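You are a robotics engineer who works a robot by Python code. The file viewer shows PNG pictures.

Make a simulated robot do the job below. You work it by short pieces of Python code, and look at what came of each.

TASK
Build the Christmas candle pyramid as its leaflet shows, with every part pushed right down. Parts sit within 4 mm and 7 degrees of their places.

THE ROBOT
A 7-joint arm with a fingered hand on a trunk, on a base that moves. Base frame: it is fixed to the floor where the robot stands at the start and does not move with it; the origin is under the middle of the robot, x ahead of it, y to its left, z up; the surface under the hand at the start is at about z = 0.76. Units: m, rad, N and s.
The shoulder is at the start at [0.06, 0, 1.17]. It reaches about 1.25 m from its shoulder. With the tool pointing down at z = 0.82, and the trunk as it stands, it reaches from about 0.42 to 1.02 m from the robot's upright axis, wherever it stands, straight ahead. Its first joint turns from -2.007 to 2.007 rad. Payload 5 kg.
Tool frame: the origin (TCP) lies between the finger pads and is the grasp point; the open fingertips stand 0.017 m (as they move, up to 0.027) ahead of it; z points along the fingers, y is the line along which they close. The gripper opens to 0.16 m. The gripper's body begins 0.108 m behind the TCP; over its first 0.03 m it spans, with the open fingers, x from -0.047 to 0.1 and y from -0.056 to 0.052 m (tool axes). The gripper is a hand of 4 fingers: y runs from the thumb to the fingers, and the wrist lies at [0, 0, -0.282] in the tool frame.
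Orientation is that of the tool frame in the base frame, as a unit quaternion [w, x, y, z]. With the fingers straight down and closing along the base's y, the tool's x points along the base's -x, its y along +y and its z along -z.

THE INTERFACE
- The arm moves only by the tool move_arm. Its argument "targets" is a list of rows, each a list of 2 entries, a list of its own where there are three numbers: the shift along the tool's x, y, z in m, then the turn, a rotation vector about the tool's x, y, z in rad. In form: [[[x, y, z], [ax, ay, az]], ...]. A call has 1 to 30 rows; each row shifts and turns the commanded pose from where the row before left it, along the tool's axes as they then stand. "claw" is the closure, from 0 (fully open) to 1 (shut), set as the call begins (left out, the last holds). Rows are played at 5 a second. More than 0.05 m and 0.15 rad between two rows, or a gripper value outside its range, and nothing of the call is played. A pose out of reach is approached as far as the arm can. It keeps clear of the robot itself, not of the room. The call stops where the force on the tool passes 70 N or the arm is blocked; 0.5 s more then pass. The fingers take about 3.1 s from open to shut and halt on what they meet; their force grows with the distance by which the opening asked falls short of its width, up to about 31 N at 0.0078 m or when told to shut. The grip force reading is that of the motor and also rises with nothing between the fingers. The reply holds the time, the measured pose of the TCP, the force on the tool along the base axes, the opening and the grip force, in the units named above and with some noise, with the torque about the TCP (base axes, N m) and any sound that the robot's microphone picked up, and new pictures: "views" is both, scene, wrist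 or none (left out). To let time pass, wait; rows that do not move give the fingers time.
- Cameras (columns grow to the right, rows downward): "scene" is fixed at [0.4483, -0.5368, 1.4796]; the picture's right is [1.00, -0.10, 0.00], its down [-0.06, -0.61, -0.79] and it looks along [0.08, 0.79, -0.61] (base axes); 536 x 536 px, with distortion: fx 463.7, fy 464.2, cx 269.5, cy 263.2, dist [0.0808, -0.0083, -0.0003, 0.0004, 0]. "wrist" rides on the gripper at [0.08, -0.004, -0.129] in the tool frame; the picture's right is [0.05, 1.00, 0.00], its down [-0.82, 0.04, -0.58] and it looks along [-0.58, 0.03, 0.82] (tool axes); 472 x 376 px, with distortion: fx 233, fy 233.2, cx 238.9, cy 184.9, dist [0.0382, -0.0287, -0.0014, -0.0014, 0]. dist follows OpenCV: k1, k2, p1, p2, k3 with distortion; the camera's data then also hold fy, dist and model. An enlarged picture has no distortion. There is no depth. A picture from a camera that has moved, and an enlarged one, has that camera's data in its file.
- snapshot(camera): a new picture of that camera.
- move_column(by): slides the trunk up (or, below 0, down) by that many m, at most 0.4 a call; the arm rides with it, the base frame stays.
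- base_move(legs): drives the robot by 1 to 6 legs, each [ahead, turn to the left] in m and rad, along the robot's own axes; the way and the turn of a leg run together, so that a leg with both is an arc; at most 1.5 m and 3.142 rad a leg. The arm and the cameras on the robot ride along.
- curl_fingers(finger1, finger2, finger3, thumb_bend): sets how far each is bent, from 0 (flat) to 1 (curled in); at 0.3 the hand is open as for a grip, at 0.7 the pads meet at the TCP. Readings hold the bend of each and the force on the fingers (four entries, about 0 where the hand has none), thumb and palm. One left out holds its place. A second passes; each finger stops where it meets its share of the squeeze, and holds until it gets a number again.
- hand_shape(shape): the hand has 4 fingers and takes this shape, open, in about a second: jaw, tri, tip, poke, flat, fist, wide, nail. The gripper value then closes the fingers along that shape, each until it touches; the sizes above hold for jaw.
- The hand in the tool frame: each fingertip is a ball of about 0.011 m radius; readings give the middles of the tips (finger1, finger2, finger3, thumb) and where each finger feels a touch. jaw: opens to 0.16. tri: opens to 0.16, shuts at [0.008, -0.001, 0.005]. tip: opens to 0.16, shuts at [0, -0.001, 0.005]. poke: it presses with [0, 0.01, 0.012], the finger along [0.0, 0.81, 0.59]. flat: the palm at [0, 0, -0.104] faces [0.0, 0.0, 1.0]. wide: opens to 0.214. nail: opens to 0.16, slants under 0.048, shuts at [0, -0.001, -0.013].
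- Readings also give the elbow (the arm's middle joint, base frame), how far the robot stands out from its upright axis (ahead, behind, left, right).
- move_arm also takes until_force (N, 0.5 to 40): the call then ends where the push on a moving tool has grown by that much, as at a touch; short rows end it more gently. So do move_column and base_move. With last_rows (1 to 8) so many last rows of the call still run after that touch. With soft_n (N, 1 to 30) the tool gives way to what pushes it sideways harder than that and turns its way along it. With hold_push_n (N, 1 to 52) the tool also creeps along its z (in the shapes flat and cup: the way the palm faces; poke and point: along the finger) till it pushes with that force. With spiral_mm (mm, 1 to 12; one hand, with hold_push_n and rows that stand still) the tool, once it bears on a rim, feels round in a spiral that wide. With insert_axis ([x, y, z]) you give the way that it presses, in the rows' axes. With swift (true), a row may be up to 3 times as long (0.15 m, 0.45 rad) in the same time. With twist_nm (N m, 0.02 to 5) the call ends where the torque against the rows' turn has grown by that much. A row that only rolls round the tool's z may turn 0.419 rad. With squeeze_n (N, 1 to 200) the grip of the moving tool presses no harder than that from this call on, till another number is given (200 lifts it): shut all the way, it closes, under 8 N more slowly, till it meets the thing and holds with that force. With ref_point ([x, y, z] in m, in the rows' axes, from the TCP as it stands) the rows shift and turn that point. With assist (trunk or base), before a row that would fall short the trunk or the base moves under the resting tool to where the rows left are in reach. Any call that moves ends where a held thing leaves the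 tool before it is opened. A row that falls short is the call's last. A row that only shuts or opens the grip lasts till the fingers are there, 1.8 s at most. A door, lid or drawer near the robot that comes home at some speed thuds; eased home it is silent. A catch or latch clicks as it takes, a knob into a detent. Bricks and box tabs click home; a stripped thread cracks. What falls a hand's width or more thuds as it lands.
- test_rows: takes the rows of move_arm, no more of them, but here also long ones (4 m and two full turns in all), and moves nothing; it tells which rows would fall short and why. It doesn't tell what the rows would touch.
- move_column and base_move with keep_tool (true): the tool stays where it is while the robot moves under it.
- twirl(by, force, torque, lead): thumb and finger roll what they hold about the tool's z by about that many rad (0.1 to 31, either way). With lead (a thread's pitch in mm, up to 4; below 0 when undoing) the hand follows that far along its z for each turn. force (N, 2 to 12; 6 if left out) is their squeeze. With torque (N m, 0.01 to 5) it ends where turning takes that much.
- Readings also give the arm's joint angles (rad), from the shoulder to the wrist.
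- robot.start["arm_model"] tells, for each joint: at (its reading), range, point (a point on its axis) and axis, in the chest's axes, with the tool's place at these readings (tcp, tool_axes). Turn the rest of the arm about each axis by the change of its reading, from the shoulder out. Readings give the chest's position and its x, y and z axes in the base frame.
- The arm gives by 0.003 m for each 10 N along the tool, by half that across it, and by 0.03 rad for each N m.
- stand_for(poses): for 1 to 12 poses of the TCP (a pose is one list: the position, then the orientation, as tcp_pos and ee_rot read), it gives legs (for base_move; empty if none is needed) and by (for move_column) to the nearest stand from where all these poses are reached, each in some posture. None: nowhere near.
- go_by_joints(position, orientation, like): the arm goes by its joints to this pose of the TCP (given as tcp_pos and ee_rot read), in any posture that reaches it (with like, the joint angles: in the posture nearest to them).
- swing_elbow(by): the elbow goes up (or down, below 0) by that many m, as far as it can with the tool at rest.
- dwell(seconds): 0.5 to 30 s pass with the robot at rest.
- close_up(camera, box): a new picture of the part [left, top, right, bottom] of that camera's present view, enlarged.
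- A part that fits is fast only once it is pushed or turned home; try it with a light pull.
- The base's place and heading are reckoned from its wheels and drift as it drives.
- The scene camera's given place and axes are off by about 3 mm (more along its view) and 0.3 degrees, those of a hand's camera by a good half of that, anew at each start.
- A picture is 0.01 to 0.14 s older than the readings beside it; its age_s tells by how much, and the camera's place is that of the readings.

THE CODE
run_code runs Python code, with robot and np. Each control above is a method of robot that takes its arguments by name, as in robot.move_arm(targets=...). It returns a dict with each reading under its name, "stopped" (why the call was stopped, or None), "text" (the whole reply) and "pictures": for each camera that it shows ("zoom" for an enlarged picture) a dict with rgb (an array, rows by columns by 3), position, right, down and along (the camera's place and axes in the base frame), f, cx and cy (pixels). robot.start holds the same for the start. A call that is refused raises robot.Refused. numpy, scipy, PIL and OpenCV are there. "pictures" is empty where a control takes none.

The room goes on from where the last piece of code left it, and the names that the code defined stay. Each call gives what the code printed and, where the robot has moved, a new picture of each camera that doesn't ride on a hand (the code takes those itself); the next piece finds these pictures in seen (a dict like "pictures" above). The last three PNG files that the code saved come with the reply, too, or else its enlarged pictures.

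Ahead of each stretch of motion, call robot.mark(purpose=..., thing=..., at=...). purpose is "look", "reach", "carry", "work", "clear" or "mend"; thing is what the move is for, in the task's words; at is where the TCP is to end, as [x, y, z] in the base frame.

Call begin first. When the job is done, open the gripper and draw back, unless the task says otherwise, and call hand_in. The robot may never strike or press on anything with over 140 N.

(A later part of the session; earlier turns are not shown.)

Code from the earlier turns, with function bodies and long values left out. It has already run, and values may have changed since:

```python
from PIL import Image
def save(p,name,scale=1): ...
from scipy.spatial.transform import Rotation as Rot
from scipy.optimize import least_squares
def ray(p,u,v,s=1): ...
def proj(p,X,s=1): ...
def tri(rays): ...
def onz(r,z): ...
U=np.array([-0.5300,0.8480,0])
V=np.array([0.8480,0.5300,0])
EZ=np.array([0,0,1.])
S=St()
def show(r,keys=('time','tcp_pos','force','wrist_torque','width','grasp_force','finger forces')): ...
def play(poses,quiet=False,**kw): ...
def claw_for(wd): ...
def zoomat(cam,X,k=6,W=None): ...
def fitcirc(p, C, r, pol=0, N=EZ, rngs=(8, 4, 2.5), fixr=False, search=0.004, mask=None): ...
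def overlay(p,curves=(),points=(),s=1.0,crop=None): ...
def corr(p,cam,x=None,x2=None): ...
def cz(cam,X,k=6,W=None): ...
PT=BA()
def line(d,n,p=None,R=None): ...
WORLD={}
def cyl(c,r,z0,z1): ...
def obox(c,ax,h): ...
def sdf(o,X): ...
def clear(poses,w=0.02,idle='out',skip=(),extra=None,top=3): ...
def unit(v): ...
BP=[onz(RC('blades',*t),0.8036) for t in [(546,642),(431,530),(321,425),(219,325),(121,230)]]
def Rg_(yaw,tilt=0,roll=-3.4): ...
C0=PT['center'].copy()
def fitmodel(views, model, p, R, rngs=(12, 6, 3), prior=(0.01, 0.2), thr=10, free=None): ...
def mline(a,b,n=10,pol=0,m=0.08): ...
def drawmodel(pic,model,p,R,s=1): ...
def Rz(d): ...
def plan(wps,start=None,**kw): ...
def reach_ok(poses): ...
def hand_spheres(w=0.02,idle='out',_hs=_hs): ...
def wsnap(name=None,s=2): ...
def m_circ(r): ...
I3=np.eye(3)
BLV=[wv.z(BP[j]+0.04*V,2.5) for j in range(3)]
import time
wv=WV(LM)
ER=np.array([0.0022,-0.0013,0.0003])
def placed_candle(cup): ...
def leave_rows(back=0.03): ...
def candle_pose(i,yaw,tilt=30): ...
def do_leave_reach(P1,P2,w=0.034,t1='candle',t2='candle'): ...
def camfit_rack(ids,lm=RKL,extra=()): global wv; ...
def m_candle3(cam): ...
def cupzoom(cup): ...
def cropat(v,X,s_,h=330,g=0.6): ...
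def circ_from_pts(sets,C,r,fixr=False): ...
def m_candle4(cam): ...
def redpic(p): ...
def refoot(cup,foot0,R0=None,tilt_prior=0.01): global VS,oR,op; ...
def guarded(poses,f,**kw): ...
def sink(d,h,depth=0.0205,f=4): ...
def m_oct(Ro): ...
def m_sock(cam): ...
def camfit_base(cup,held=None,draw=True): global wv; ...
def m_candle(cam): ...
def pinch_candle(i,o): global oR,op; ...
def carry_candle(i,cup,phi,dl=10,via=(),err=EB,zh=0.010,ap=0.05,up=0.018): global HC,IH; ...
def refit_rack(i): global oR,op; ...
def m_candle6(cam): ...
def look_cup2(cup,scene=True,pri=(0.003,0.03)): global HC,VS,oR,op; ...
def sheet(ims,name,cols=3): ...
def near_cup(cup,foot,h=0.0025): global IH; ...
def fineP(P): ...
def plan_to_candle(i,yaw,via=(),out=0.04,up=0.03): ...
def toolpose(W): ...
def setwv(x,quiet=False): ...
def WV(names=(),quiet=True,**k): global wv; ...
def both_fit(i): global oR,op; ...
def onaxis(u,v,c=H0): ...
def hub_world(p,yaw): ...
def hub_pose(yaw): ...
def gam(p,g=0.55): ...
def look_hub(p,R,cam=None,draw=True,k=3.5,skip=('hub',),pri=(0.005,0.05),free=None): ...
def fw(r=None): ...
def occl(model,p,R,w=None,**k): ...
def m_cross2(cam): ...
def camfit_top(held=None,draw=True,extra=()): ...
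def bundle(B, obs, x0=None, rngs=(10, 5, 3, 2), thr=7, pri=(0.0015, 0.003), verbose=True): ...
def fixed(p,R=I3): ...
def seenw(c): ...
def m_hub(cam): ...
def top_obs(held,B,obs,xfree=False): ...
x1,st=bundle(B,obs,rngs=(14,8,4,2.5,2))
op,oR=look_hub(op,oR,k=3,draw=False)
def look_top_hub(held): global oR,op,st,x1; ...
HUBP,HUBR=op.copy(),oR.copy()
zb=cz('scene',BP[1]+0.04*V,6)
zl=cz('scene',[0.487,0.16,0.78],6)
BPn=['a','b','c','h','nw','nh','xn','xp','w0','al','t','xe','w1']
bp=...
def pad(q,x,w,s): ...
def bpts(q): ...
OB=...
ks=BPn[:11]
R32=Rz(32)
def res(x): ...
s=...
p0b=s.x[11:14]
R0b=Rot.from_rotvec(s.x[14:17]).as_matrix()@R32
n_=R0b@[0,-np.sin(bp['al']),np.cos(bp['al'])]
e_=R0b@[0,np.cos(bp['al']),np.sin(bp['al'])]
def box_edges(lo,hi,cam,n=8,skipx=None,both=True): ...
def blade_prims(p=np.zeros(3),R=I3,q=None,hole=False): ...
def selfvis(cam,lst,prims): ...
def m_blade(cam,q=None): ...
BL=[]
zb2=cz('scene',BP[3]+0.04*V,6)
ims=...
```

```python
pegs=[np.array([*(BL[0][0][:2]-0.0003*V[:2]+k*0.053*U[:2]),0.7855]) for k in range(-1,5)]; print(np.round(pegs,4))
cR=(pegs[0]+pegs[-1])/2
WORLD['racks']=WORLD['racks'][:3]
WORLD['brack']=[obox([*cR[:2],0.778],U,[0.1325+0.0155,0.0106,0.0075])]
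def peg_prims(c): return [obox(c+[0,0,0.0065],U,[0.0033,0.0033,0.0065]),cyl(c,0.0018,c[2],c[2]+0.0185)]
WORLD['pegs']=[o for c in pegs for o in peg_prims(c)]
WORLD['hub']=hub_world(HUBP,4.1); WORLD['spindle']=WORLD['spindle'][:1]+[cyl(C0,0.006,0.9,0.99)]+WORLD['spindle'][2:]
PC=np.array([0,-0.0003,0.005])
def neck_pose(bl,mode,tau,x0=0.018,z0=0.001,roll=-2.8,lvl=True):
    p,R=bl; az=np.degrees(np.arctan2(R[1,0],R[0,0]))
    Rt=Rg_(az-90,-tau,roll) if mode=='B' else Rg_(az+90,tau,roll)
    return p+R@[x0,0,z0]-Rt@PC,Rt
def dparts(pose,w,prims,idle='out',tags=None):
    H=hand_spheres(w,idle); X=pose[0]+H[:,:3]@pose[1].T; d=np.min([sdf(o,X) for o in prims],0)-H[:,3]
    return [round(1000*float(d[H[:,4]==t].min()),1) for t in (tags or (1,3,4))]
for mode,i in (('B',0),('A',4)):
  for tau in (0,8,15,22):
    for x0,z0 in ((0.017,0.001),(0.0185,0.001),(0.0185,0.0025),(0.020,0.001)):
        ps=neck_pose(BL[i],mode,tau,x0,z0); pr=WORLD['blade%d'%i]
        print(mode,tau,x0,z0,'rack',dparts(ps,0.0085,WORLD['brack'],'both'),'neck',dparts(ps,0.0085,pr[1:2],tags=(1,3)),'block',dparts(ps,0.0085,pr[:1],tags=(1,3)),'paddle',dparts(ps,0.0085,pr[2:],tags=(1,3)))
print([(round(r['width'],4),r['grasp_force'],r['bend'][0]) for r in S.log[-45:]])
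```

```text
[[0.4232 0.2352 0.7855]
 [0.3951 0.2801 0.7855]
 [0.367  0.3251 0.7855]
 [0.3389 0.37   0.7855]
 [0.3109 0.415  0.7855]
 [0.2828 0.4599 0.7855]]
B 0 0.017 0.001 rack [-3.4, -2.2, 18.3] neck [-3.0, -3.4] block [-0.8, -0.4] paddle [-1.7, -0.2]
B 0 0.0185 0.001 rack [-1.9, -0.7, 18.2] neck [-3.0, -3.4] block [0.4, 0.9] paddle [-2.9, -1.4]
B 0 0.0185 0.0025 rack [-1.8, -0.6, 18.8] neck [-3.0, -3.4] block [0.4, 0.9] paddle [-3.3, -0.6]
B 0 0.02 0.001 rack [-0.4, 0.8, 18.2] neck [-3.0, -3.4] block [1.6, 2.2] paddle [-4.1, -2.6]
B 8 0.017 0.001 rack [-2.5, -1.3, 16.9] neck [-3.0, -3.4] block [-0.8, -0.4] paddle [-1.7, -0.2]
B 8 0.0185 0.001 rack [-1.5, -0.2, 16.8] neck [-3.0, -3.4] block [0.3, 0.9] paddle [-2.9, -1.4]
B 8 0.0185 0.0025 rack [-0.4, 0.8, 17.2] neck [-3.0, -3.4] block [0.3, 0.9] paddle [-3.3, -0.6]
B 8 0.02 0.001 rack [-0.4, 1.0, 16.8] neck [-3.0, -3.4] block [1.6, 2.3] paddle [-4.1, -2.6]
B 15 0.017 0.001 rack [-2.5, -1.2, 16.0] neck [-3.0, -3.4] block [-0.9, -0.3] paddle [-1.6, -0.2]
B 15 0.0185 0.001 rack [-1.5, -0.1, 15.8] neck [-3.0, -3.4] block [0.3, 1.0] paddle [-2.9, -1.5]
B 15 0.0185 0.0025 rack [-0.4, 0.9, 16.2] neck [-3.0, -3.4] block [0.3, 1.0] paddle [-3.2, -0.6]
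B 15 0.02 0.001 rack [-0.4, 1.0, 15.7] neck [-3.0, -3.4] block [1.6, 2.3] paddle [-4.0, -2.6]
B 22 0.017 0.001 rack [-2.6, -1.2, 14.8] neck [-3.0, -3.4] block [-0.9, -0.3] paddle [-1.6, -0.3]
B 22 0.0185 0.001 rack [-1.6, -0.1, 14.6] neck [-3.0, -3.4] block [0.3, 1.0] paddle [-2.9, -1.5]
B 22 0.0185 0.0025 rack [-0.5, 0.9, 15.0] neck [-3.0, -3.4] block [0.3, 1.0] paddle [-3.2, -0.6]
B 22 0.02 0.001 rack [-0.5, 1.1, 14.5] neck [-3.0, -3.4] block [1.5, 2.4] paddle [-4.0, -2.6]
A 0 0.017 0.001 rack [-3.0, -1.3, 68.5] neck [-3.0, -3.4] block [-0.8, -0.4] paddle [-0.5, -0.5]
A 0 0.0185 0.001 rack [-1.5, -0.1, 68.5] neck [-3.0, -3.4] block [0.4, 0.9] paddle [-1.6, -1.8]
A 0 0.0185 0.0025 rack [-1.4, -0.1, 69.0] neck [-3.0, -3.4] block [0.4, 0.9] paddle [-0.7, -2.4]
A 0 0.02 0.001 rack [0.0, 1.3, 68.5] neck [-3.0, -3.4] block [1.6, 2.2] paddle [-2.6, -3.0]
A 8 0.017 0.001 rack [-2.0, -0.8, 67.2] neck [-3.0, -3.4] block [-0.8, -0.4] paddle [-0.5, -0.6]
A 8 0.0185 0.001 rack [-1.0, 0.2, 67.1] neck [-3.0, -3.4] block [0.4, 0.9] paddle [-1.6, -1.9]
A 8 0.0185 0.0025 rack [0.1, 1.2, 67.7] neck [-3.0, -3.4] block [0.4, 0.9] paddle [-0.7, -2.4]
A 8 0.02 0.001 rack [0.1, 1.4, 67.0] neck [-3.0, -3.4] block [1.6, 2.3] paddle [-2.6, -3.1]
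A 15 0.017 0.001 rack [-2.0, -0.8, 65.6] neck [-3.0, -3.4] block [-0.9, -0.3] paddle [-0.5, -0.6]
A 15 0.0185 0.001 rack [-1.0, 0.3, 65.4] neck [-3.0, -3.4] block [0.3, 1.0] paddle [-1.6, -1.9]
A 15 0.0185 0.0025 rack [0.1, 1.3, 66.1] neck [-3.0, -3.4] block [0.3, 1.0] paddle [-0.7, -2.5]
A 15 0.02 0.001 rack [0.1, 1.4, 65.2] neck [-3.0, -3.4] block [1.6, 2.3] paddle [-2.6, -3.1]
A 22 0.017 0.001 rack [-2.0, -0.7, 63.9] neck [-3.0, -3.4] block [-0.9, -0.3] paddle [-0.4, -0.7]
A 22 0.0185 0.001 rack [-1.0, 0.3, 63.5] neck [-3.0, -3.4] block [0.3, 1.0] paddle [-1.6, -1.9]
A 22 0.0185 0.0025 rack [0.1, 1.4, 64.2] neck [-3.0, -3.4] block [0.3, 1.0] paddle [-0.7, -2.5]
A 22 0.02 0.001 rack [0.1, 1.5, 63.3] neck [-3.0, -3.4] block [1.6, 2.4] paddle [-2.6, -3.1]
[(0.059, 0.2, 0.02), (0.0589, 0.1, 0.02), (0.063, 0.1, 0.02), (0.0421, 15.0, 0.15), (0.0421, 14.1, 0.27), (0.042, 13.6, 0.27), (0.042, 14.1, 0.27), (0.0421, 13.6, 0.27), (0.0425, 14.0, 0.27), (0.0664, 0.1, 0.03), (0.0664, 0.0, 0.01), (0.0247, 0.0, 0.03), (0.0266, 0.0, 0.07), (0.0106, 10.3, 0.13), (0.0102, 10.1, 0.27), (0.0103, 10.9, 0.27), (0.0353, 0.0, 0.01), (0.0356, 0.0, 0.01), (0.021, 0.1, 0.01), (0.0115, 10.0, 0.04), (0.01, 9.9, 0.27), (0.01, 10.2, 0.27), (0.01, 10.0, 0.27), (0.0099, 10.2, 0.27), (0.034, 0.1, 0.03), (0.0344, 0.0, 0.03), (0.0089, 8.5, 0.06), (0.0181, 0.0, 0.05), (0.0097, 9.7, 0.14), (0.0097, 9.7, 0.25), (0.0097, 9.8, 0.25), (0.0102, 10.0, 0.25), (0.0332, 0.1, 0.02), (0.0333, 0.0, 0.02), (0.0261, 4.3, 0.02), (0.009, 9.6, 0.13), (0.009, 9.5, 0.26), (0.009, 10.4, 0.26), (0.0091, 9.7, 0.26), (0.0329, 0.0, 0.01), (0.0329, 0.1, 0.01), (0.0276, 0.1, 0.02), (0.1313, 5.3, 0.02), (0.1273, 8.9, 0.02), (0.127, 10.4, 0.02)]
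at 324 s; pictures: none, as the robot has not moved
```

```python
def slot(th,droop=2.8,hp=None):
    hp=HUBP if hp is None else hp; R=Rz(th)@Rot.from_rotvec([0,np.radians(droop),0]).as_matrix(); return hp+Rz(th)@[0.0272,0,0.0072],R
for mode in 'BA':
  for tau in (0,9,15):
    ps=neck_pose(slot(3.7,0),mode,tau,0.0185,0.0025); o=[]
    for dth in (-120,-60,60,120):
        pr=blade_prims(*slot(3.7+dth)); o.append((dth,dparts(ps,0.0085,pr,'in',(4,))[0],dparts(ps,0.026,pr,'out',(4,))[0],min(dparts(ps,0.026,pr,'out',(0,1,2,3)))))
    print(mode,tau,o,'hub',dparts(ps,0.0085,hub_world(HUBP,3.7),'in',(1,3,4,5,6)))
TAU=9; X0,Z0=0.0185,0.0025
for mode,i in (('B',0),('B',1),('B',2),('A',4),('A',3),('A',2)):
    ps=neck_pose(BL[i],mode,TAU,X0,Z0); sk=['blade%d'%j for j in (range(i+1) if mode=='B' else range(i,5))]
    print(mode,i,clear([ps],0.026,'out',skip=sk,top=4),clear([ps],0.0085,'in',skip=sk+['brack'],top=2),'wrist radius',round(np.linalg.norm((ps[0]-0.282*ps[1][:,2])[:2]),3))
```

```text
B 0 [(-120, 35.4, 48.2, 37.4), (-60, -10.9, 17.2, 6.0), (60, 88.6, 95.6, 7.8), (120, 93.6, 100.4, 36.0)] hub [3.3, 4.0, 51.1, 71.7, 127.3]
B 9 [(-120, 33.1, 43.0, 37.1), (-60, -6.4, 21.0, 4.9), (60, 86.2, 92.5, 6.8), (120, 88.0, 93.5, 35.6)] hub [3.2, 4.0, 49.4, 64.6, 118.7]
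B 15 [(-120, 30.3, 38.0, 36.2), (-60, -3.3, 23.6, 4.3), (60, 84.6, 90.6, 5.9), (120, 83.6, 88.6, 33.8)] hub [3.2, 4.0, 48.1, 59.7, 113.2]
A 0 [(-120, 93.6, 100.4, 36.0), (-60, 88.6, 95.6, 5.1), (60, 6.3, 20.9, 9.2), (120, 38.3, 57.0, 37.4)] hub [3.3, 4.0, 51.1, 71.7, 80.2]
A 9 [(-120, 88.0, 93.5, 35.6), (-60, 86.2, 92.5, 4.2), (60, 6.7, 21.8, 7.8), (120, 36.6, 51.9, 37.1)] hub [3.2, 4.0, 49.4, 64.6, 75.8]
A 15 [(-120, 83.6, 88.6, 33.8), (-60, 84.6, 90.6, 3.5), (60, 7.0, 22.1, 6.9), (120, 35.4, 48.4, 36.2)] hub [3.2, 4.0, 48.1, 59.7, 74.3]
B 0 [(-0.7, 'brack', 'thumbtip', 0), (5.7, 'blade1', 'thumbtip', 0), (7.7, 'mat', 'thumbtip', 0), (9.6, 'pegs', 'f2', 0)] [(-6.5, 'loose', 'idle', 0), (7.3, 'pegs', 'thumbtip', 0)] wrist radius 0.459
B 1 [(-0.6, 'brack', 'thumbtip', 0), (5.8, 'blade2', 'thumbtip', 0), (7.7, 'mat', 'thumbtip', 0), (9.5, 'pegs', 'f2', 0)] [(0.2, 'pegs', 'idle', 0), (8.1, 'mat', 'thumbtip', 0)] wrist radius 0.467
B 2 [(-0.5, 'brack', 'thumbtip', 0), (5.1, 'blade3', 'thumbtip', 0), (7.6, 'mat', 'thumbtip', 0), (9.7, 'pegs', 'f2', 0)] [(0.1, 'pegs', 'idle', 0), (8.1, 'mat', 'thumbtip', 0)] wrist radius 0.481
A 4 [(-0.1, 'brack', 'thumbtip', 0), (5.3, 'blade3', 'thumbtip', 0), (8.1, 'mat', 'thumbtip', 0), (10.2, 'pegs', 'thumb', 0)] [(7.7, 'pegs', 'thumbtip', 0), (8.5, 'mat', 'thumbtip', 0)] wrist radius 0.511
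A 3 [(-0.3, 'brack', 'thumbtip', 0), (4.9, 'blade2', 'thumbtip', 0), (8.0, 'mat', 'thumbtip', 0), (9.8, 'pegs', 'f2', 0)] [(7.6, 'pegs', 'thumbtip', 0), (8.4, 'mat', 'thumbtip', 0)] wrist radius 0.49
A 2 [(-0.4, 'brack', 'thumbtip', 0), (5.3, 'blade1', 'thumbtip', 0), (7.6, 'mat', 'thumbtip', 0), (9.2, 'pegs', 'f2', 0)] [(-0.3, 'pegs', 'idle', 0), (8.1, 'mat', 'thumbtip', 0)] wrist radius 0.474
at 324 s; pictures: none, as the robot has not moved
```

```python
P_=bpts(bp)
d=dict(B1=(577,568),B2=(643,655),B3=(542,658),B4=(478,570),b4=(430,658),b3=(503,746),H1=(565,592),H2=(600,632),H3=(553,633),H4=(521,592),N2=(718,780),N3=(646,786),PL=(572,826),PH=(727,758))
def res(x):
    R=Rot.from_euler('ZYX',x[3:]).as_matrix(); return np.concatenate([proj(zl,x[:3]+R@np.array(P_[k]),3)-uv for k,uv in d.items()]+[[(x[2]-0.7808)*1e5]])
s=least_squares(res,[0.462,0.2,0.781,-1.1,0.09,-0.5],x_scale=[1e-3]*3+[1e-2]*3,loss='soft_l1'); print(s.x[:3],np.degrees(s.x[3:]),abs(s.fun).max())
LP,LR=s.x[:3],Rot.from_euler('ZYX',s.x[3:]).as_matrix()
LP,LR,inf=fitmodel([zl],m_blade,LP,LR,rngs=(5,3,2),prior=(0.002,0.03),thr=6,free=[1,1,0,1,1,1]); print(LP,Rot.from_matrix(LR).as_euler('ZYX',degrees=True),inf)
WORLD['loose']=blade_prims(LP,LR)
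DS=onz(ray(zl,1343,551,3),0.7828); print('stand',DS,tri([ray(zl,1343,474,3),(DS,EZ)])[0], fitcirc(zl,DS,0.015,0,search=0.001)[:2])
WORLD['dstand']=[cyl(DS,0.015,0.77,0.783),cyl(DS,0.004,0.77,0.796)]
print('stand in blade frame',Rz(Rot.from_matrix(LR).as_euler('ZYX',degrees=True)[0]).T@(DS-LP))
drawmodel(zl,m_blade,LP,LR,2).crop((200,300,850,950)).save('o.png')
```

```text
[0.4587 0.194  0.7808] [-62.0819   5.3491 -28.2641] 7.503230821928923
[0.4586 0.1941 0.7808] [-61.107    6.4354 -29.0022] {'med': 0.21, 'inl': 131, 'n': 136, 'sd': [0.04, 0.05, 0.8, 2.76, 3.57, 1.18]}
stand [0.5573 0.2014 0.7828] [0.5572 0.2015 0.7955] (array([0.5574, 0.2016, 0.7828]), np.float64(0.013895712205477327))
stand in blade frame [0.0413 0.09   0.002 ]
at 324 s; pictures: o.png
```

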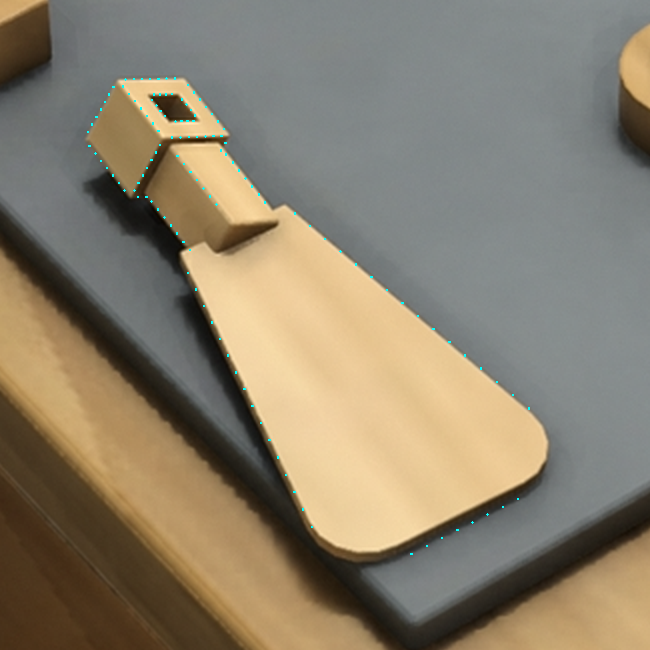

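```python
robot.mark(purpose='clear',thing='hub',at=(S.p+[-0.02,0,0.055]).tolist())
r=play(line([0,0,0.004],2),quiet=True); show(r)
r=robot.curl_fingers(finger2=0.605,thumb_bend=0.635); S.last=r; show(r); print(r['fingertips'],r['bend'])
p0=S.p.copy()
if max(r['finger forces'])<0.8:
    P=[(p0+[0,0,0.006],S.R),(p0+[0,0,0.018],S.R),(p0+[-0.004,0,0.034],S.R),(p0+[-0.015,0.006,0.047],S.R),(p0+[-0.03,0.018,0.052],S.R)]
    r=play(P); time.sleep(0.3)
def look_hub_free(draw=True):
    global HUBP,HUBR,x1,st
    WV(); B={};obs=[]; top_obs(None,B,obs,False)
    B['hub']=dict(p=HUBP,R=HUBR,sp=0.002,sr=0.03); mm=occl(m_hub,HUBP,HUBR,m=0.0005,skip=('spindle','hub'))
    obs+=[('scene',gam(zoomat('scene',HUBP+[0,0,0.005],6)),'hub',mm)]
    if seenw(HUBP): obs+=[('wrist',gam(zoomat('wrist',HUBP+[0,0,0.015],3,wv.W)),'hub',mm)]
    x1,st=bundle(B,obs,rngs=(16,8,4,2.5,2)); setwv(x1); HUBP,HUBR=st['hub']
    if draw: sheet([bundle.draw(j,1.6) for j in range(len(obs)) if obs[j][2]=='hub'],'o.png',2)
look_hub_free()
```

```text
stopped: None | time=324.6 tcp_pos=[0.6996, -0.0091, 1.0283] force=[0.6, -0.2, -0.1] wrist_torque=[0.02, -0.05, 0.02] width=0.1273 grasp_force=9.6 finger forces=[0.1, 9.5, 0.0, 0.0, 9.7, 0.1]
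stopped: None | time=325.7 tcp_pos=[0.6994, -0.0084, 1.0291] force=[-0.1, 0.3, 0.7] wrist_torque=[0.01, 0.02, 0.05] width=0.1405 grasp_force=0.1 finger forces=[0.1, 0.0, 0.1, 0.1, 0.1, 0.0]
[[0.0295, 0.1248, -0.0154], [-0.0004, 0.0303, 0.0061], [-0.03, 0.1248, -0.0149], [0.0, -0.0267, 0.0038]] [0.02, 0.6, 0.01, 0.63]
stopped: None | time=327.2 tcp_pos=[0.6707, 0.0096, 1.0824] force=[0.8, -0.3, 0.1] wrist_torque=[0.0, 0.03, -0.01] width=0.1405 grasp_force=0.1 finger forces=[0.0, 0.1, 0.1, 0.1, 0.0, 0.0]
  rows 5 err mm [3.6771 0.6343 6.0959] mrad [-6.1628  3.1267 -5.5724]
   ["joints allow a turn about the tool's z of: [2.443, -4.189]"]
cam [-4.   0.3 -0.7  0.1 -7.5 -2.5] | w:cross 39/44 w:cross 40/47 w:cross 41/46 w:cross 32/36 w:C_fl 33/33 w:C_nl 34/34 w:disc 42/42 s:hub 123/127 w:hub 60/76
   disc p=[0.7005 0.0003 0.8282] axis=[0. 0. 1.] yaw=0.0
   hub p=[ 0.6999 -0.001   0.9946] axis=[-0.0006 -0.0119  0.9999] yaw=4.3
true-cmd [ 2.6 -2.3  4.4] [0.2 2.9 1.5] picture-reading [-1.2 -0.  -2.1]
at 327 s; pictures: scene, o.png
```

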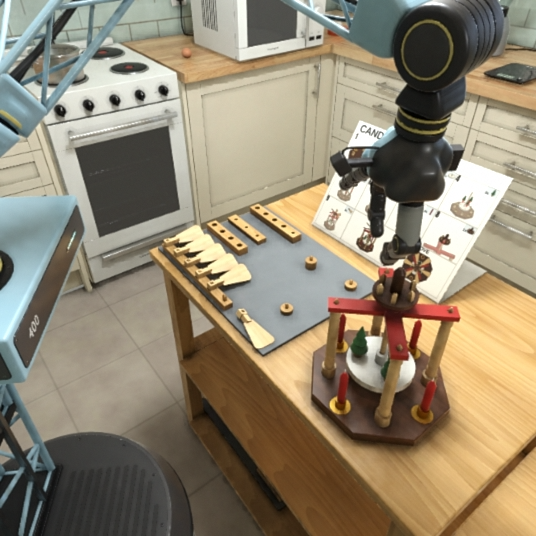

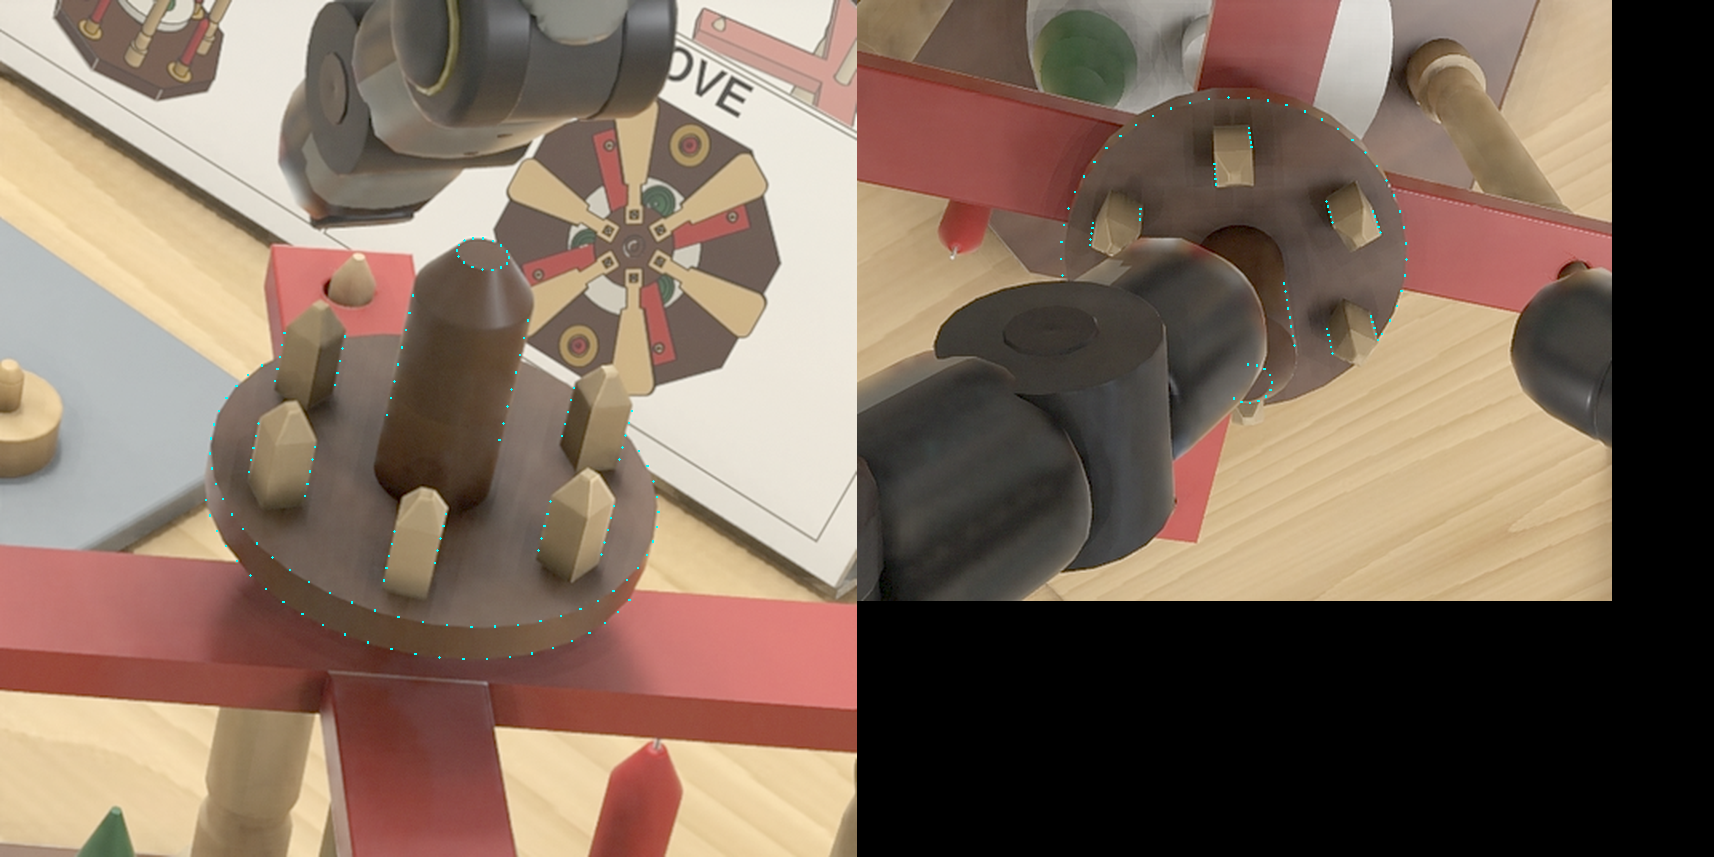

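```python
S.p=S.p+[0,0,0.003]; WORLD['hub']=hub_world(HUBP,4.3)
LY=-61.1; Rn=Rg_(LY+90,0,0); pn=LP+LR@[0.021,0,0]; ph=np.array([*pn[:2],0.812])-ER
P=plan([(np.array([0.58,0.08,1.07]),Rg_(75,0,1)),(ph+[0.01,-0.005,0.09],Rn),(ph,Rn)],blend=0.08,v=0.038,v0=0.5,v1=0.25)
print(len(P),clear([(S.p,S.R)]+fineP(P[:7]),0.16,'out',top=3),clear(fineP(P[6:]),0.1,'out',top=3),clear(P[-1:],0.03,'out',top=3),reach_ok(P))
assert clear([(S.p,S.R)]+fineP(P[:7]),0.16,'out',top=1)[0][0]>12
robot.mark(purpose='reach',thing='blade',at=[*ph[:2],0.776])
r=robot.hand_shape(shape='nail'); S.last=r; show(r); print(r['fingertips'])
r=play(P,claw=claw_for(0.028)); time.sleep(0.4); print(r['fingertips'],r['bend'],r['joint angles'])
WV(); wsnap('w.png',2)
a=gam(wv.z(wv.p,2.6)); b=gam(cz('scene',wv.p-[0,0,0.01],6)); sheet([overlay(a,[],[],2),overlay(b,[],[],1.7)],'o.png',2)
```

```text
14 [(59.1, 'hub', 'thumbtip', 0), (78.6, 'ppP_near', 'thumbtip', 0), (82.6, 'cross', 'thumbtip', 11)] [(19.9, 'dstand', 'f2tip', 21), (22.5, 'mat', 'f2tip', 21), (28.7, 'table', 'thumbtip', 21)] [(17.6, 'loose', 'f2tip', 0), (22.5, 'mat', 'f2tip', 0), (28.7, 'table', 'thumbtip', 0)] every row is in reach
stopped: None | time=328.1 tcp_pos=[0.671, 0.0098, 1.0821] force=[-0.3, -1.1, -0.4] wrist_torque=[-0.02, 0.0, 0.02] width=0.1596 grasp_force=0.0 finger forces=[0.0, 0.0, 0.0, 0.0, 0.0, 0.1]
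[[0.0295, 0.1248, -0.0154], [0.0003, 0.0902, 0.007], [-0.03, 0.1248, -0.0149], [-0.0004, -0.0893, 0.006]]
stopped: None | time=331.5 tcp_pos=[0.4696, 0.1734, 0.8114] force=[-0.1, 0.1, 0.8] wrist_torque=[0.02, 0.0, -0.03] width=0.0296 grasp_force=0.1 finger forces=[0.1, 0.2, 0.1, 0.0, 0.1, 0.1]
  rows 14 err mm [ 3.4327 -0.7647  0.3056] mrad [-4.162   4.7633  0.4191]
   ["joints allow a turn about the tool's z of: [1.222, -4.712]"]
[[0.0295, 0.1248, -0.0154], [0.0006, 0.0249, -0.0119], [-0.03, 0.1248, -0.0149], [0.0001, -0.0261, -0.0141]] [0.02, 0.68, 0.01, 0.53] [-1.447, 1.36, -1.274, 2.349, -1.522, -1.213, 1.758]
at 332 s; pictures: scene, w.png, o.png
```

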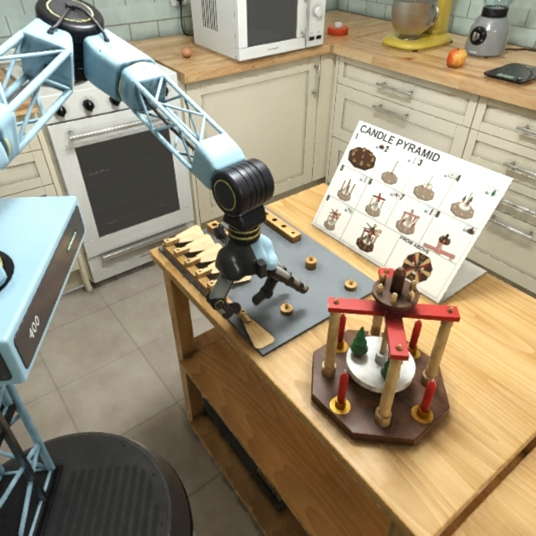

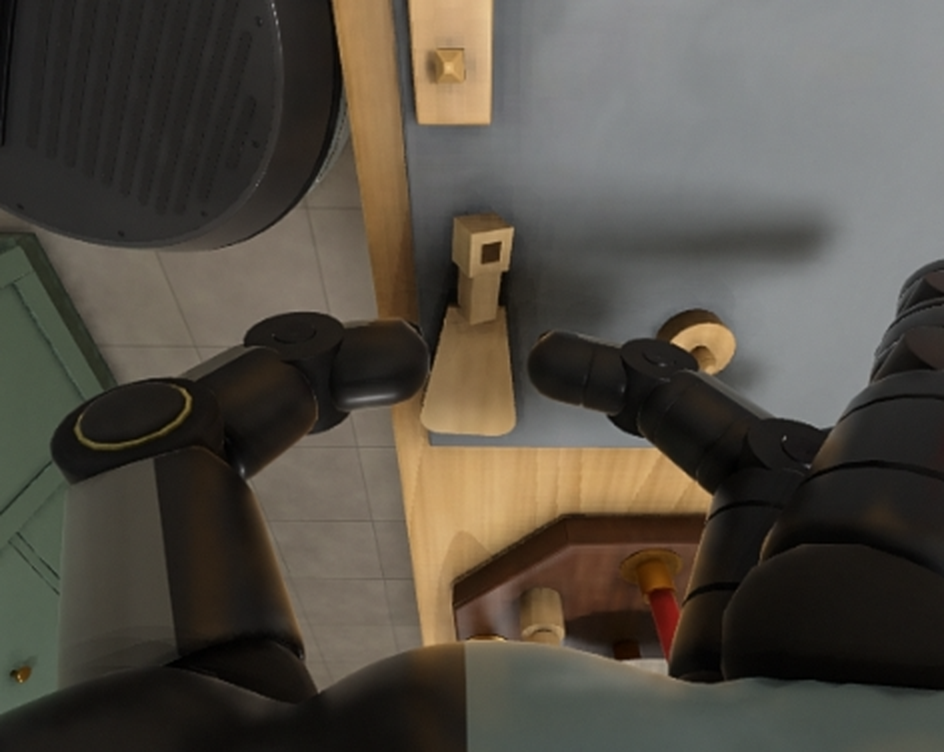

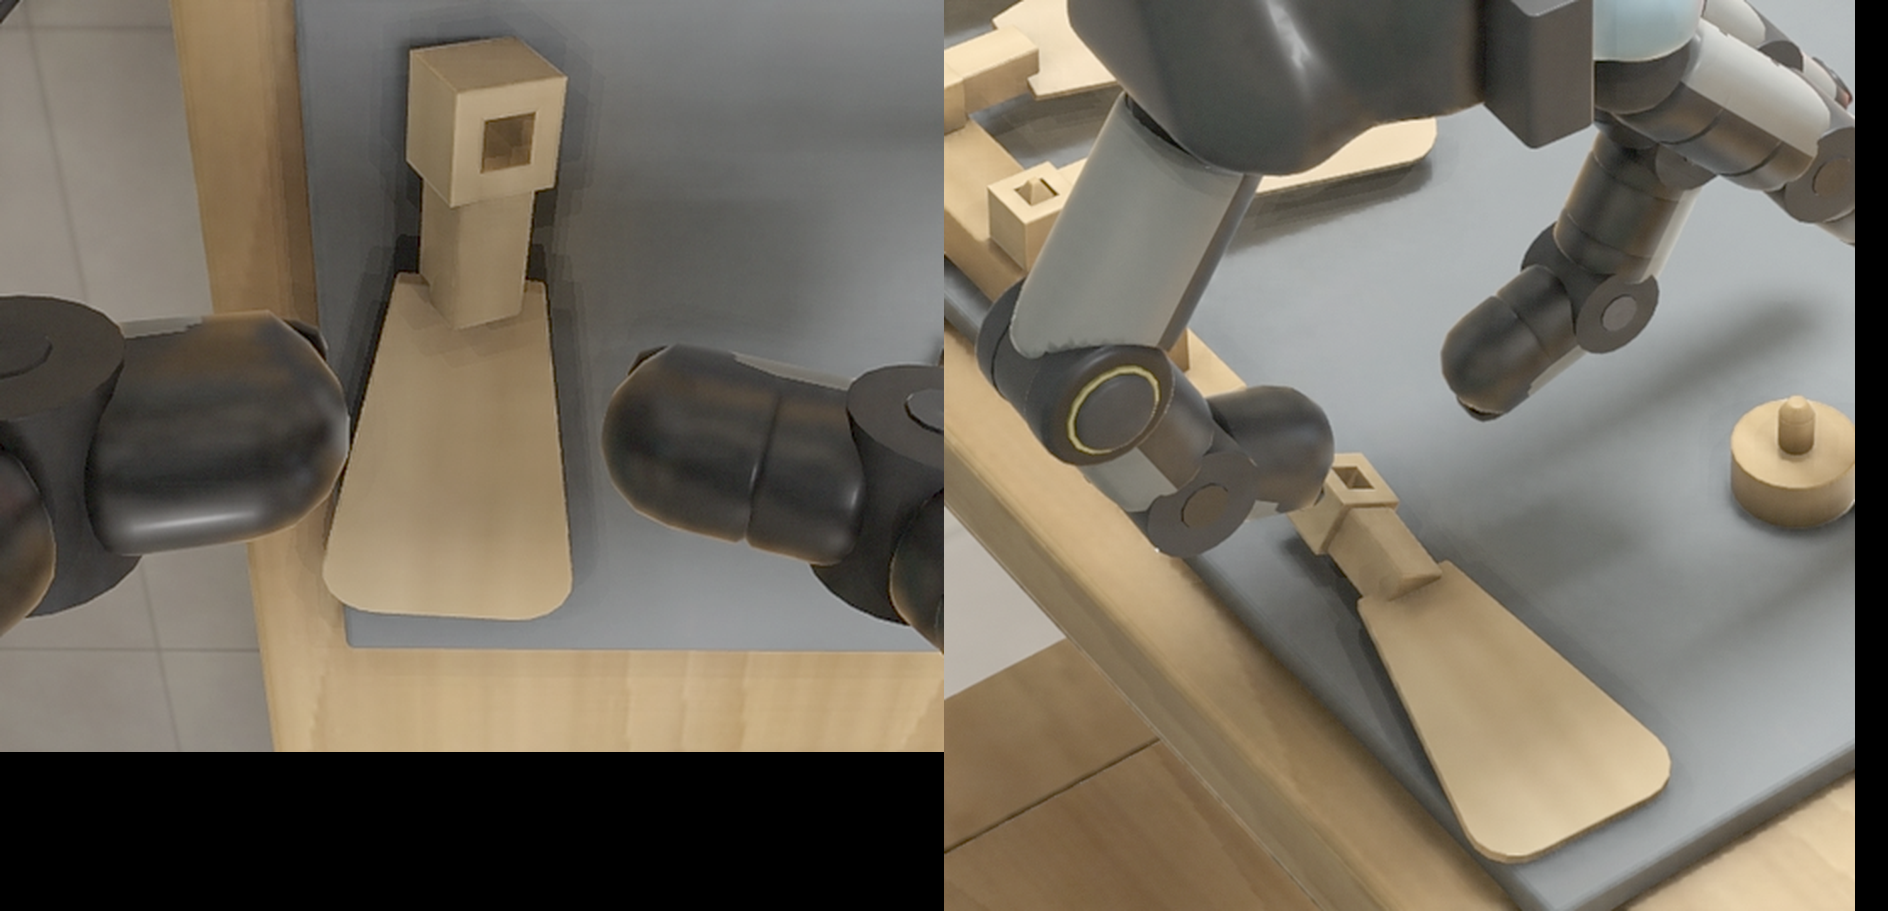

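```python
Wc=corr(wv.W,'wrist')
def intool(pic,u,v,s_,x):
    o_,d_=ray(pic,u,v,s_); o_=wv.R.T@(o_-wv.p); d_=wv.R.T@d_; return np.round(1000*(o_+d_*(x-o_[0])/d_[0]),1)
for nm,uv,x in [('ring',(135,415),0.017),('thumb disc',(294,333),0.013),('f2 disc',(657,358),0.012),('f2 mid',(795,442),0.013)]: print(nm,intool(Wc,*uv,2,x))
for nm,uv,x in [('ring',(1116-944,409),-0.017),('thumb disc',(1203-944,505),-0.013),('f2 disc',(1617-944,312),-0.012)]: print(nm,intool(b,*uv,1.7,x))
zt=gam(wv.z(wv.p+wv.R@[0,-0.018,-0.008],6),0.4); zf=gam(wv.z(wv.p+wv.R@[0,0.017,-0.007],6),0.4); zs2=gam(cz('scene',wv.p+wv.R@[0,0,-0.008],6),0.4)
def crop(v,X,s_,h):
    im=overlay(v,[],[],s_); u,v_=proj(v,X,s_); return im.crop((int(u-h[0]),int(v_-h[1]),int(u+h[0]),int(v_+h[1]))),(int(u-h[0]),int(v_-h[1]))
c3,o3=crop(zs2,wv.p+wv.R@[0,0,-0.010],4.5,(900,420)); print(o3)
im=Image.new('RGB',(1888,752+840)); im.paste(overlay(zt,[],[],2),(0,0)); im.paste(overlay(zf,[],[],2),(944,0)); im.paste(c3,(44,752)); im.save('o.png')
```

```text
ring [ 17.  -66.7 -60.2]
thumb disc [ 13.  -49.9 -21.2]
f2 disc [ 12.   47.7 -24.3]
f2 mid [ 13.   66.8 -56.4]
ring [-17.  -71.3 -59. ]
thumb disc [-13.  -52.  -20.7]
f2 disc [-12.   47.2 -21.5]
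(289, 836)
at 332 s; pictures: o.png
```

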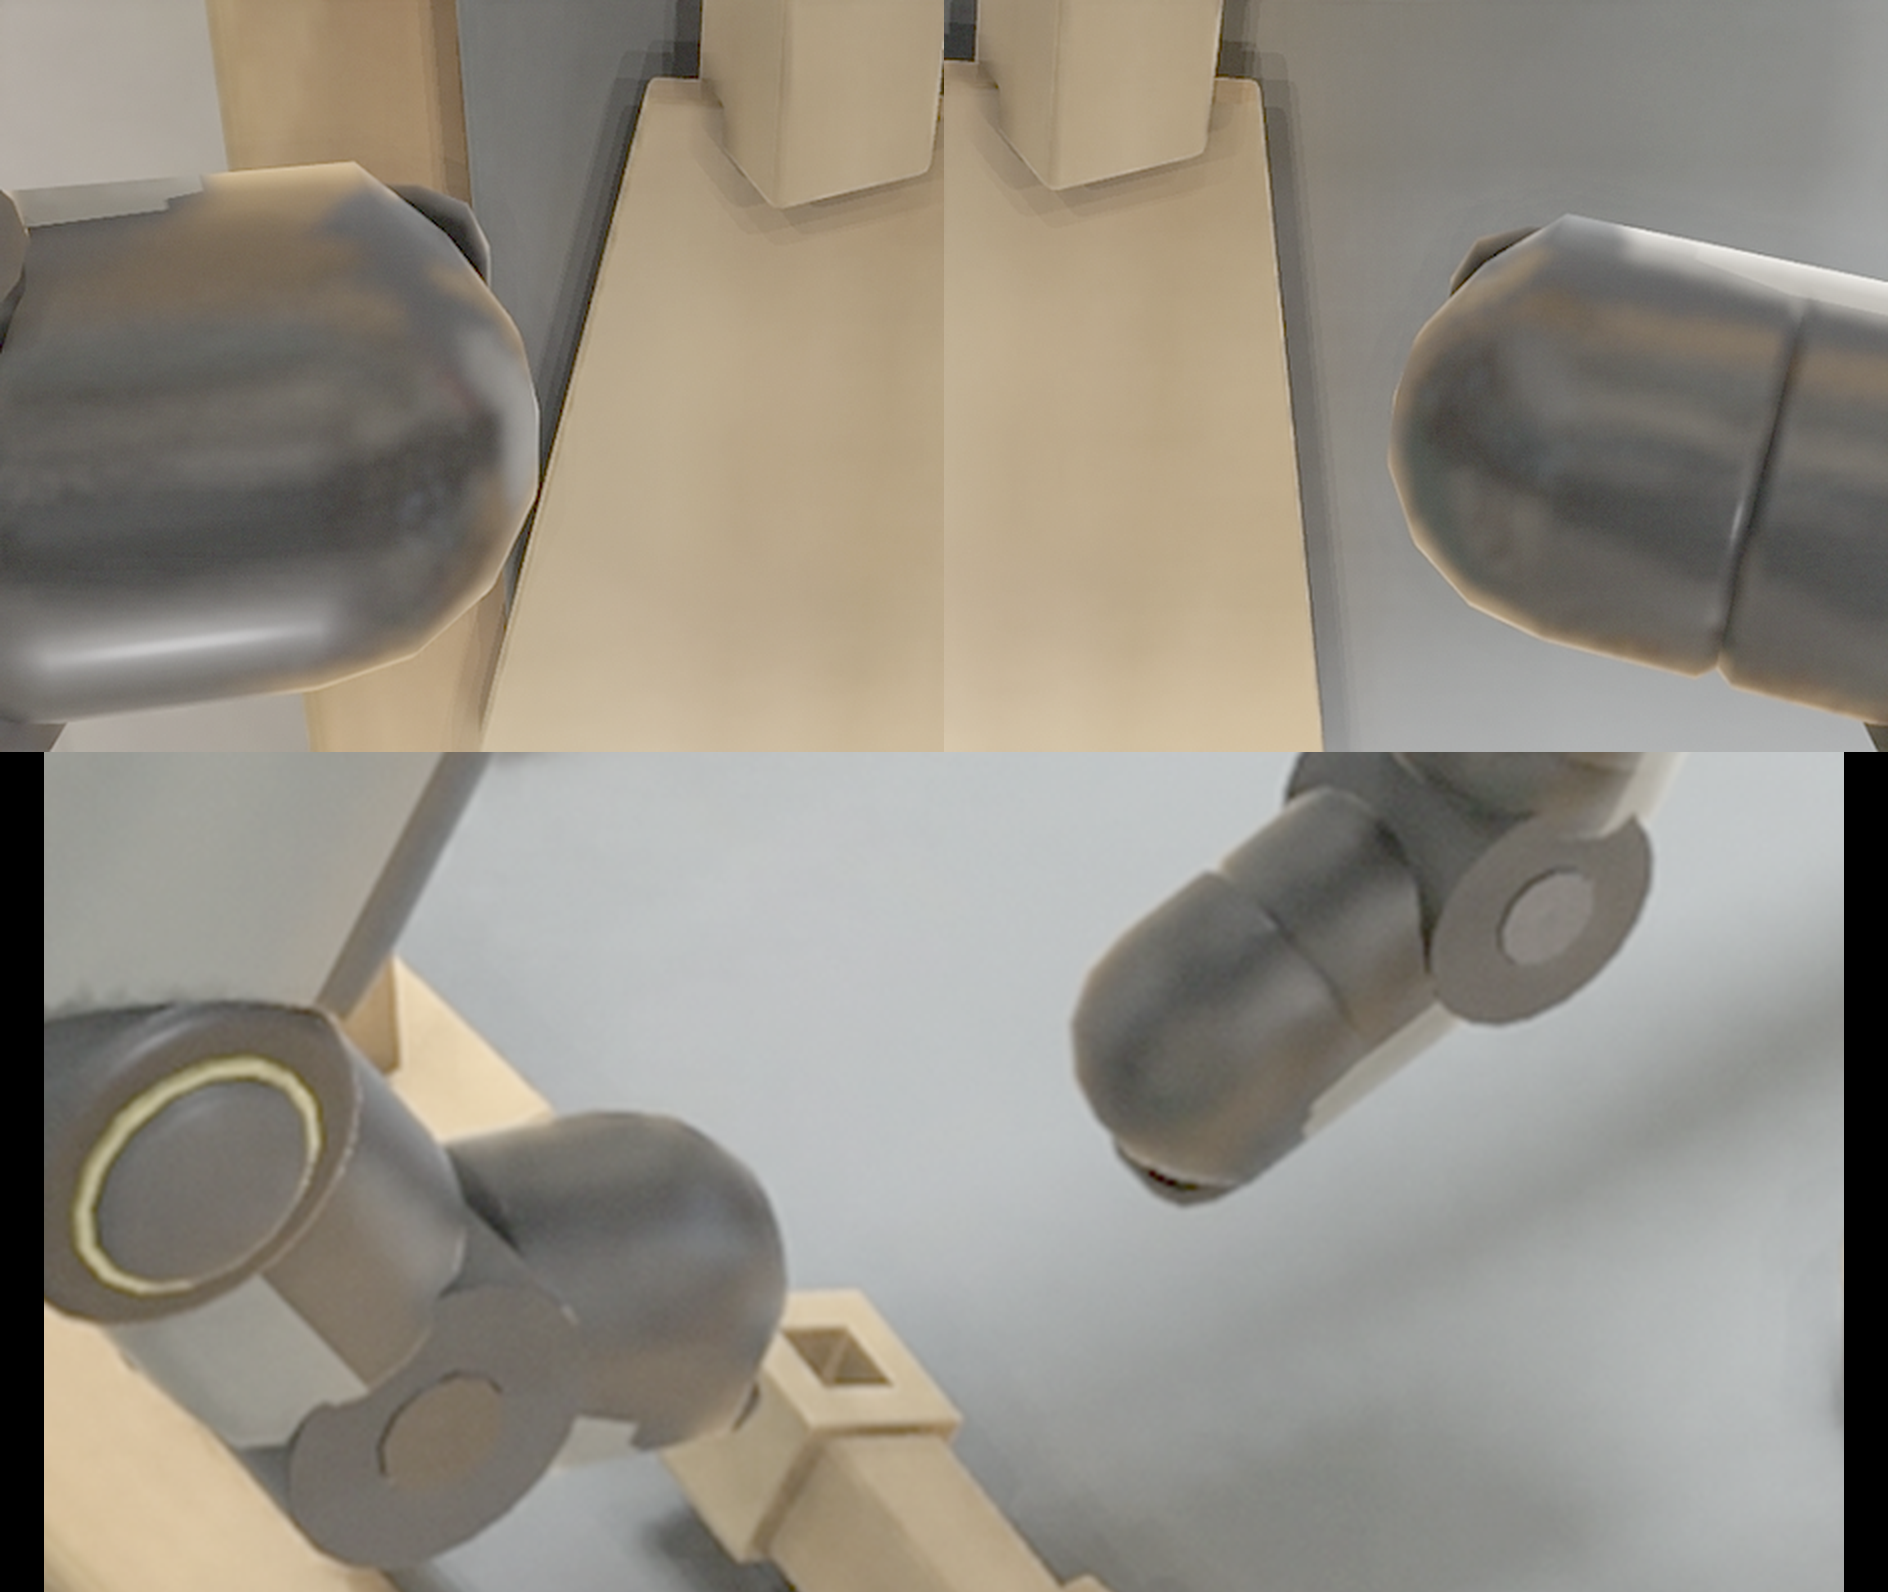

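```python
_hs_tip=hand_spheres; HM={'shape':'nail'}
def hs_nail(w,idle='out'):
    H=_hs_tip(w,idle); H=H[H[:,4]>=4]; o=[]; D=(w-0.0296)/2
    def chain(P_,rs,tag):
        for (a_,b_),r_ in zip(zip(P_[:-1],P_[1:]),rs):
            for t in np.linspace(0,1,5): o.append((*(np.array(a_)*(1-t)+np.array(b_)*t),r_,tag))
    chain([(0,-.037,-.107),(0,-.069-.7*D,-.06),(0,-.051-D,-.021)],[.017,.0145],0); chain([(0,-.051-D,-.021),(0,-.0261-D,-.0141)],[.0125],1)
    chain([(0,.038,-.106),(0,.067+.7*D,-.056),(0,.0475+D,-.023)],[.013,.0125],2); chain([(0,.0475+D,-.023),(0,.0249+D,-.0119)],[.011],3)
    for sx in(-1,0,1): o+=[(sx*.006,-.0185-D,0.0,.001,1),(sx*.006,.0203+D,.002,.001,3)]
    return np.vstack([H,o])
def hand_spheres(w=0.02,idle='out'): return hs_nail(w,idle) if HM['shape']=='nail' else _hs_tip(w,idle)
def fw(r=None):
    t=(S.last if r is None else r)['fingertips']; return t[1][1]-t[3][1]-0.0212
def blade_obs(B,obs,name,p,R,sp=0.002,sr=0.03,skip=(),scene=True,kw=2.6,held=None):
    B[name]=dict(p=p,R=R,sp=sp,sr=sr); mm=occl(m_blade,p,R,skip=(name,)+tuple(skip),m=0.0005,held=held)
    if scene: obs.append(('scene',gam(zoomat('scene',p+R@[0.04,0,0],6),0.7),name,mm))
    obs.append(('wrist',gam(zoomat('wrist',p+R@[0.035,0,0],kw,wv.W),0.7),name,mm))
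WV(); B={};obs=[]; blade_obs(B,obs,'loose',LP,LR,sp=np.array([0.002,0.002,0.0003]))
B['dstand']=dict(p=DS,R=I3,sp=0.0003,sr=0); obs.append(('wrist',zoomat('wrist',DS,6,wv.W),'dstand',occl(m_circ(0.0139),DS,I3,skip=('dstand',))))
x1,st=bundle(B,obs,rngs=(14,8,4,2.5,2)); setwv(x1); LP,LR=st['loose']; print(Rot.from_matrix(LR).as_euler('ZYX',degrees=True)); WORLD['loose']=blade_prims(LP,LR)
LY=Rot.from_matrix(LR).as_euler('ZYX',degrees=True)[0]
pic=corr(wv.W,'wrist',None,x1)
for uv in [(417,255),(424,350),(429,440)]: print('mat edge',np.round(1000*Rz(LY).T@(onz(ray(pic,*uv,2),0.7695)-LP),1))
sheet([bundle.draw(0,1.6),bundle.draw(1,2)],'o.png',2)
# the same grip on the hub
XG=0.046; NC=np.array([0,0.0005,-0.001])
Rg0=Rg_(LY+90,-8,-3); pg0=LP+LR@[XG,0,0]-Rg0@NC; print(pg0,clear([(pg0,Rg0)],0.036,'out',top=4),clear([(pg0,Rg0)],0.016,'both',skip=('loose',),top=3))
ih=[Rg0.T@(LP-pg0),Rg0.T@LR]
for th in (4.3,64.3,244.3,304.3):
    sp_,sR=slot(th,0); Rt=sR@ih[1].T; pt_=sp_-Rt@ih[0]
    print(th,np.round(pt_,3),clear([(pt_,Rt)],0.036,'both',top=3),'wrist',np.round(pt_-0.282*Rt[:,2],3))
```

```text
cam [ 0.5 -4.8 -0.9 26.9 14.9 -4. ] | s:loose 98/105 w:loose 113/125 w:dstand 14/18
   loose p=[0.4588 0.1938 0.7808] axis=[0.4543 0.1691 0.8747] yaw=-62.6
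   dstand p=[0.5573 0.2014 0.7828] axis=[0. 0. 1.] yaw=0.0
true-cmd [ 1.9 -0.3  1.3] [-33.8  -1.3  -7.5] picture-reading [0.5 0.5 0.8]
[-62.625    3.8417 -28.7599]
mat edge [ 10.7 -24.4 -11.3]
mat edge [ 55.  -21.8 -11.3]
mat edge [111.4 -19.4 -11.3]
[0.4795 0.153  0.7767] [(3.4, 'mat', 'f2tip', 0), (4.7, 'loose', 'thumbtip', 0), (9.2, 'table', 'thumbtip', 0), (15.7, 'dstand', 'idle', 0)] [(-9.2, 'mat', 'idle', 0), (-3.2, 'dstand', 'idle', 0), (-3.0, 'table', 'idle', 0)]
4.3 [0.773 0.005 1.001] [(18.4, 'ppP_right', 'thumbtip', 0), (21.7, 'cross', 'thumbtip', 0), (32.3, 'hub', 'thumbtip', 0)] wrist [ 0.804 -0.142  1.24 ]
64.3 [0.732 0.065 1.001] [(32.3, 'hub', 'thumbtip', 0), (34.2, 'cross', 'thumbtip', 0), (41.3, 'ppP_far', 'f2tip', 0)] wrist [0.874 0.019 1.24 ]
244.3 [ 0.668 -0.067  1.001] [(32.3, 'hub', 'thumbtip', 0), (35.1, 'cross', 'thumbtip', 0), (40.9, 'ppP_near', 'f2tip', 0)] wrist [ 0.526 -0.021  1.24 ]
304.3 [ 0.741 -0.061  1.001] [(8.4, 'ppP_near', 'thumb', 0), (13.8, 'cross', 'thumb', 0), (32.3, 'hub', 'thumbtip', 0)] wrist [ 0.63  -0.162  1.24 ]
at 332 s; pictures: o.png
```

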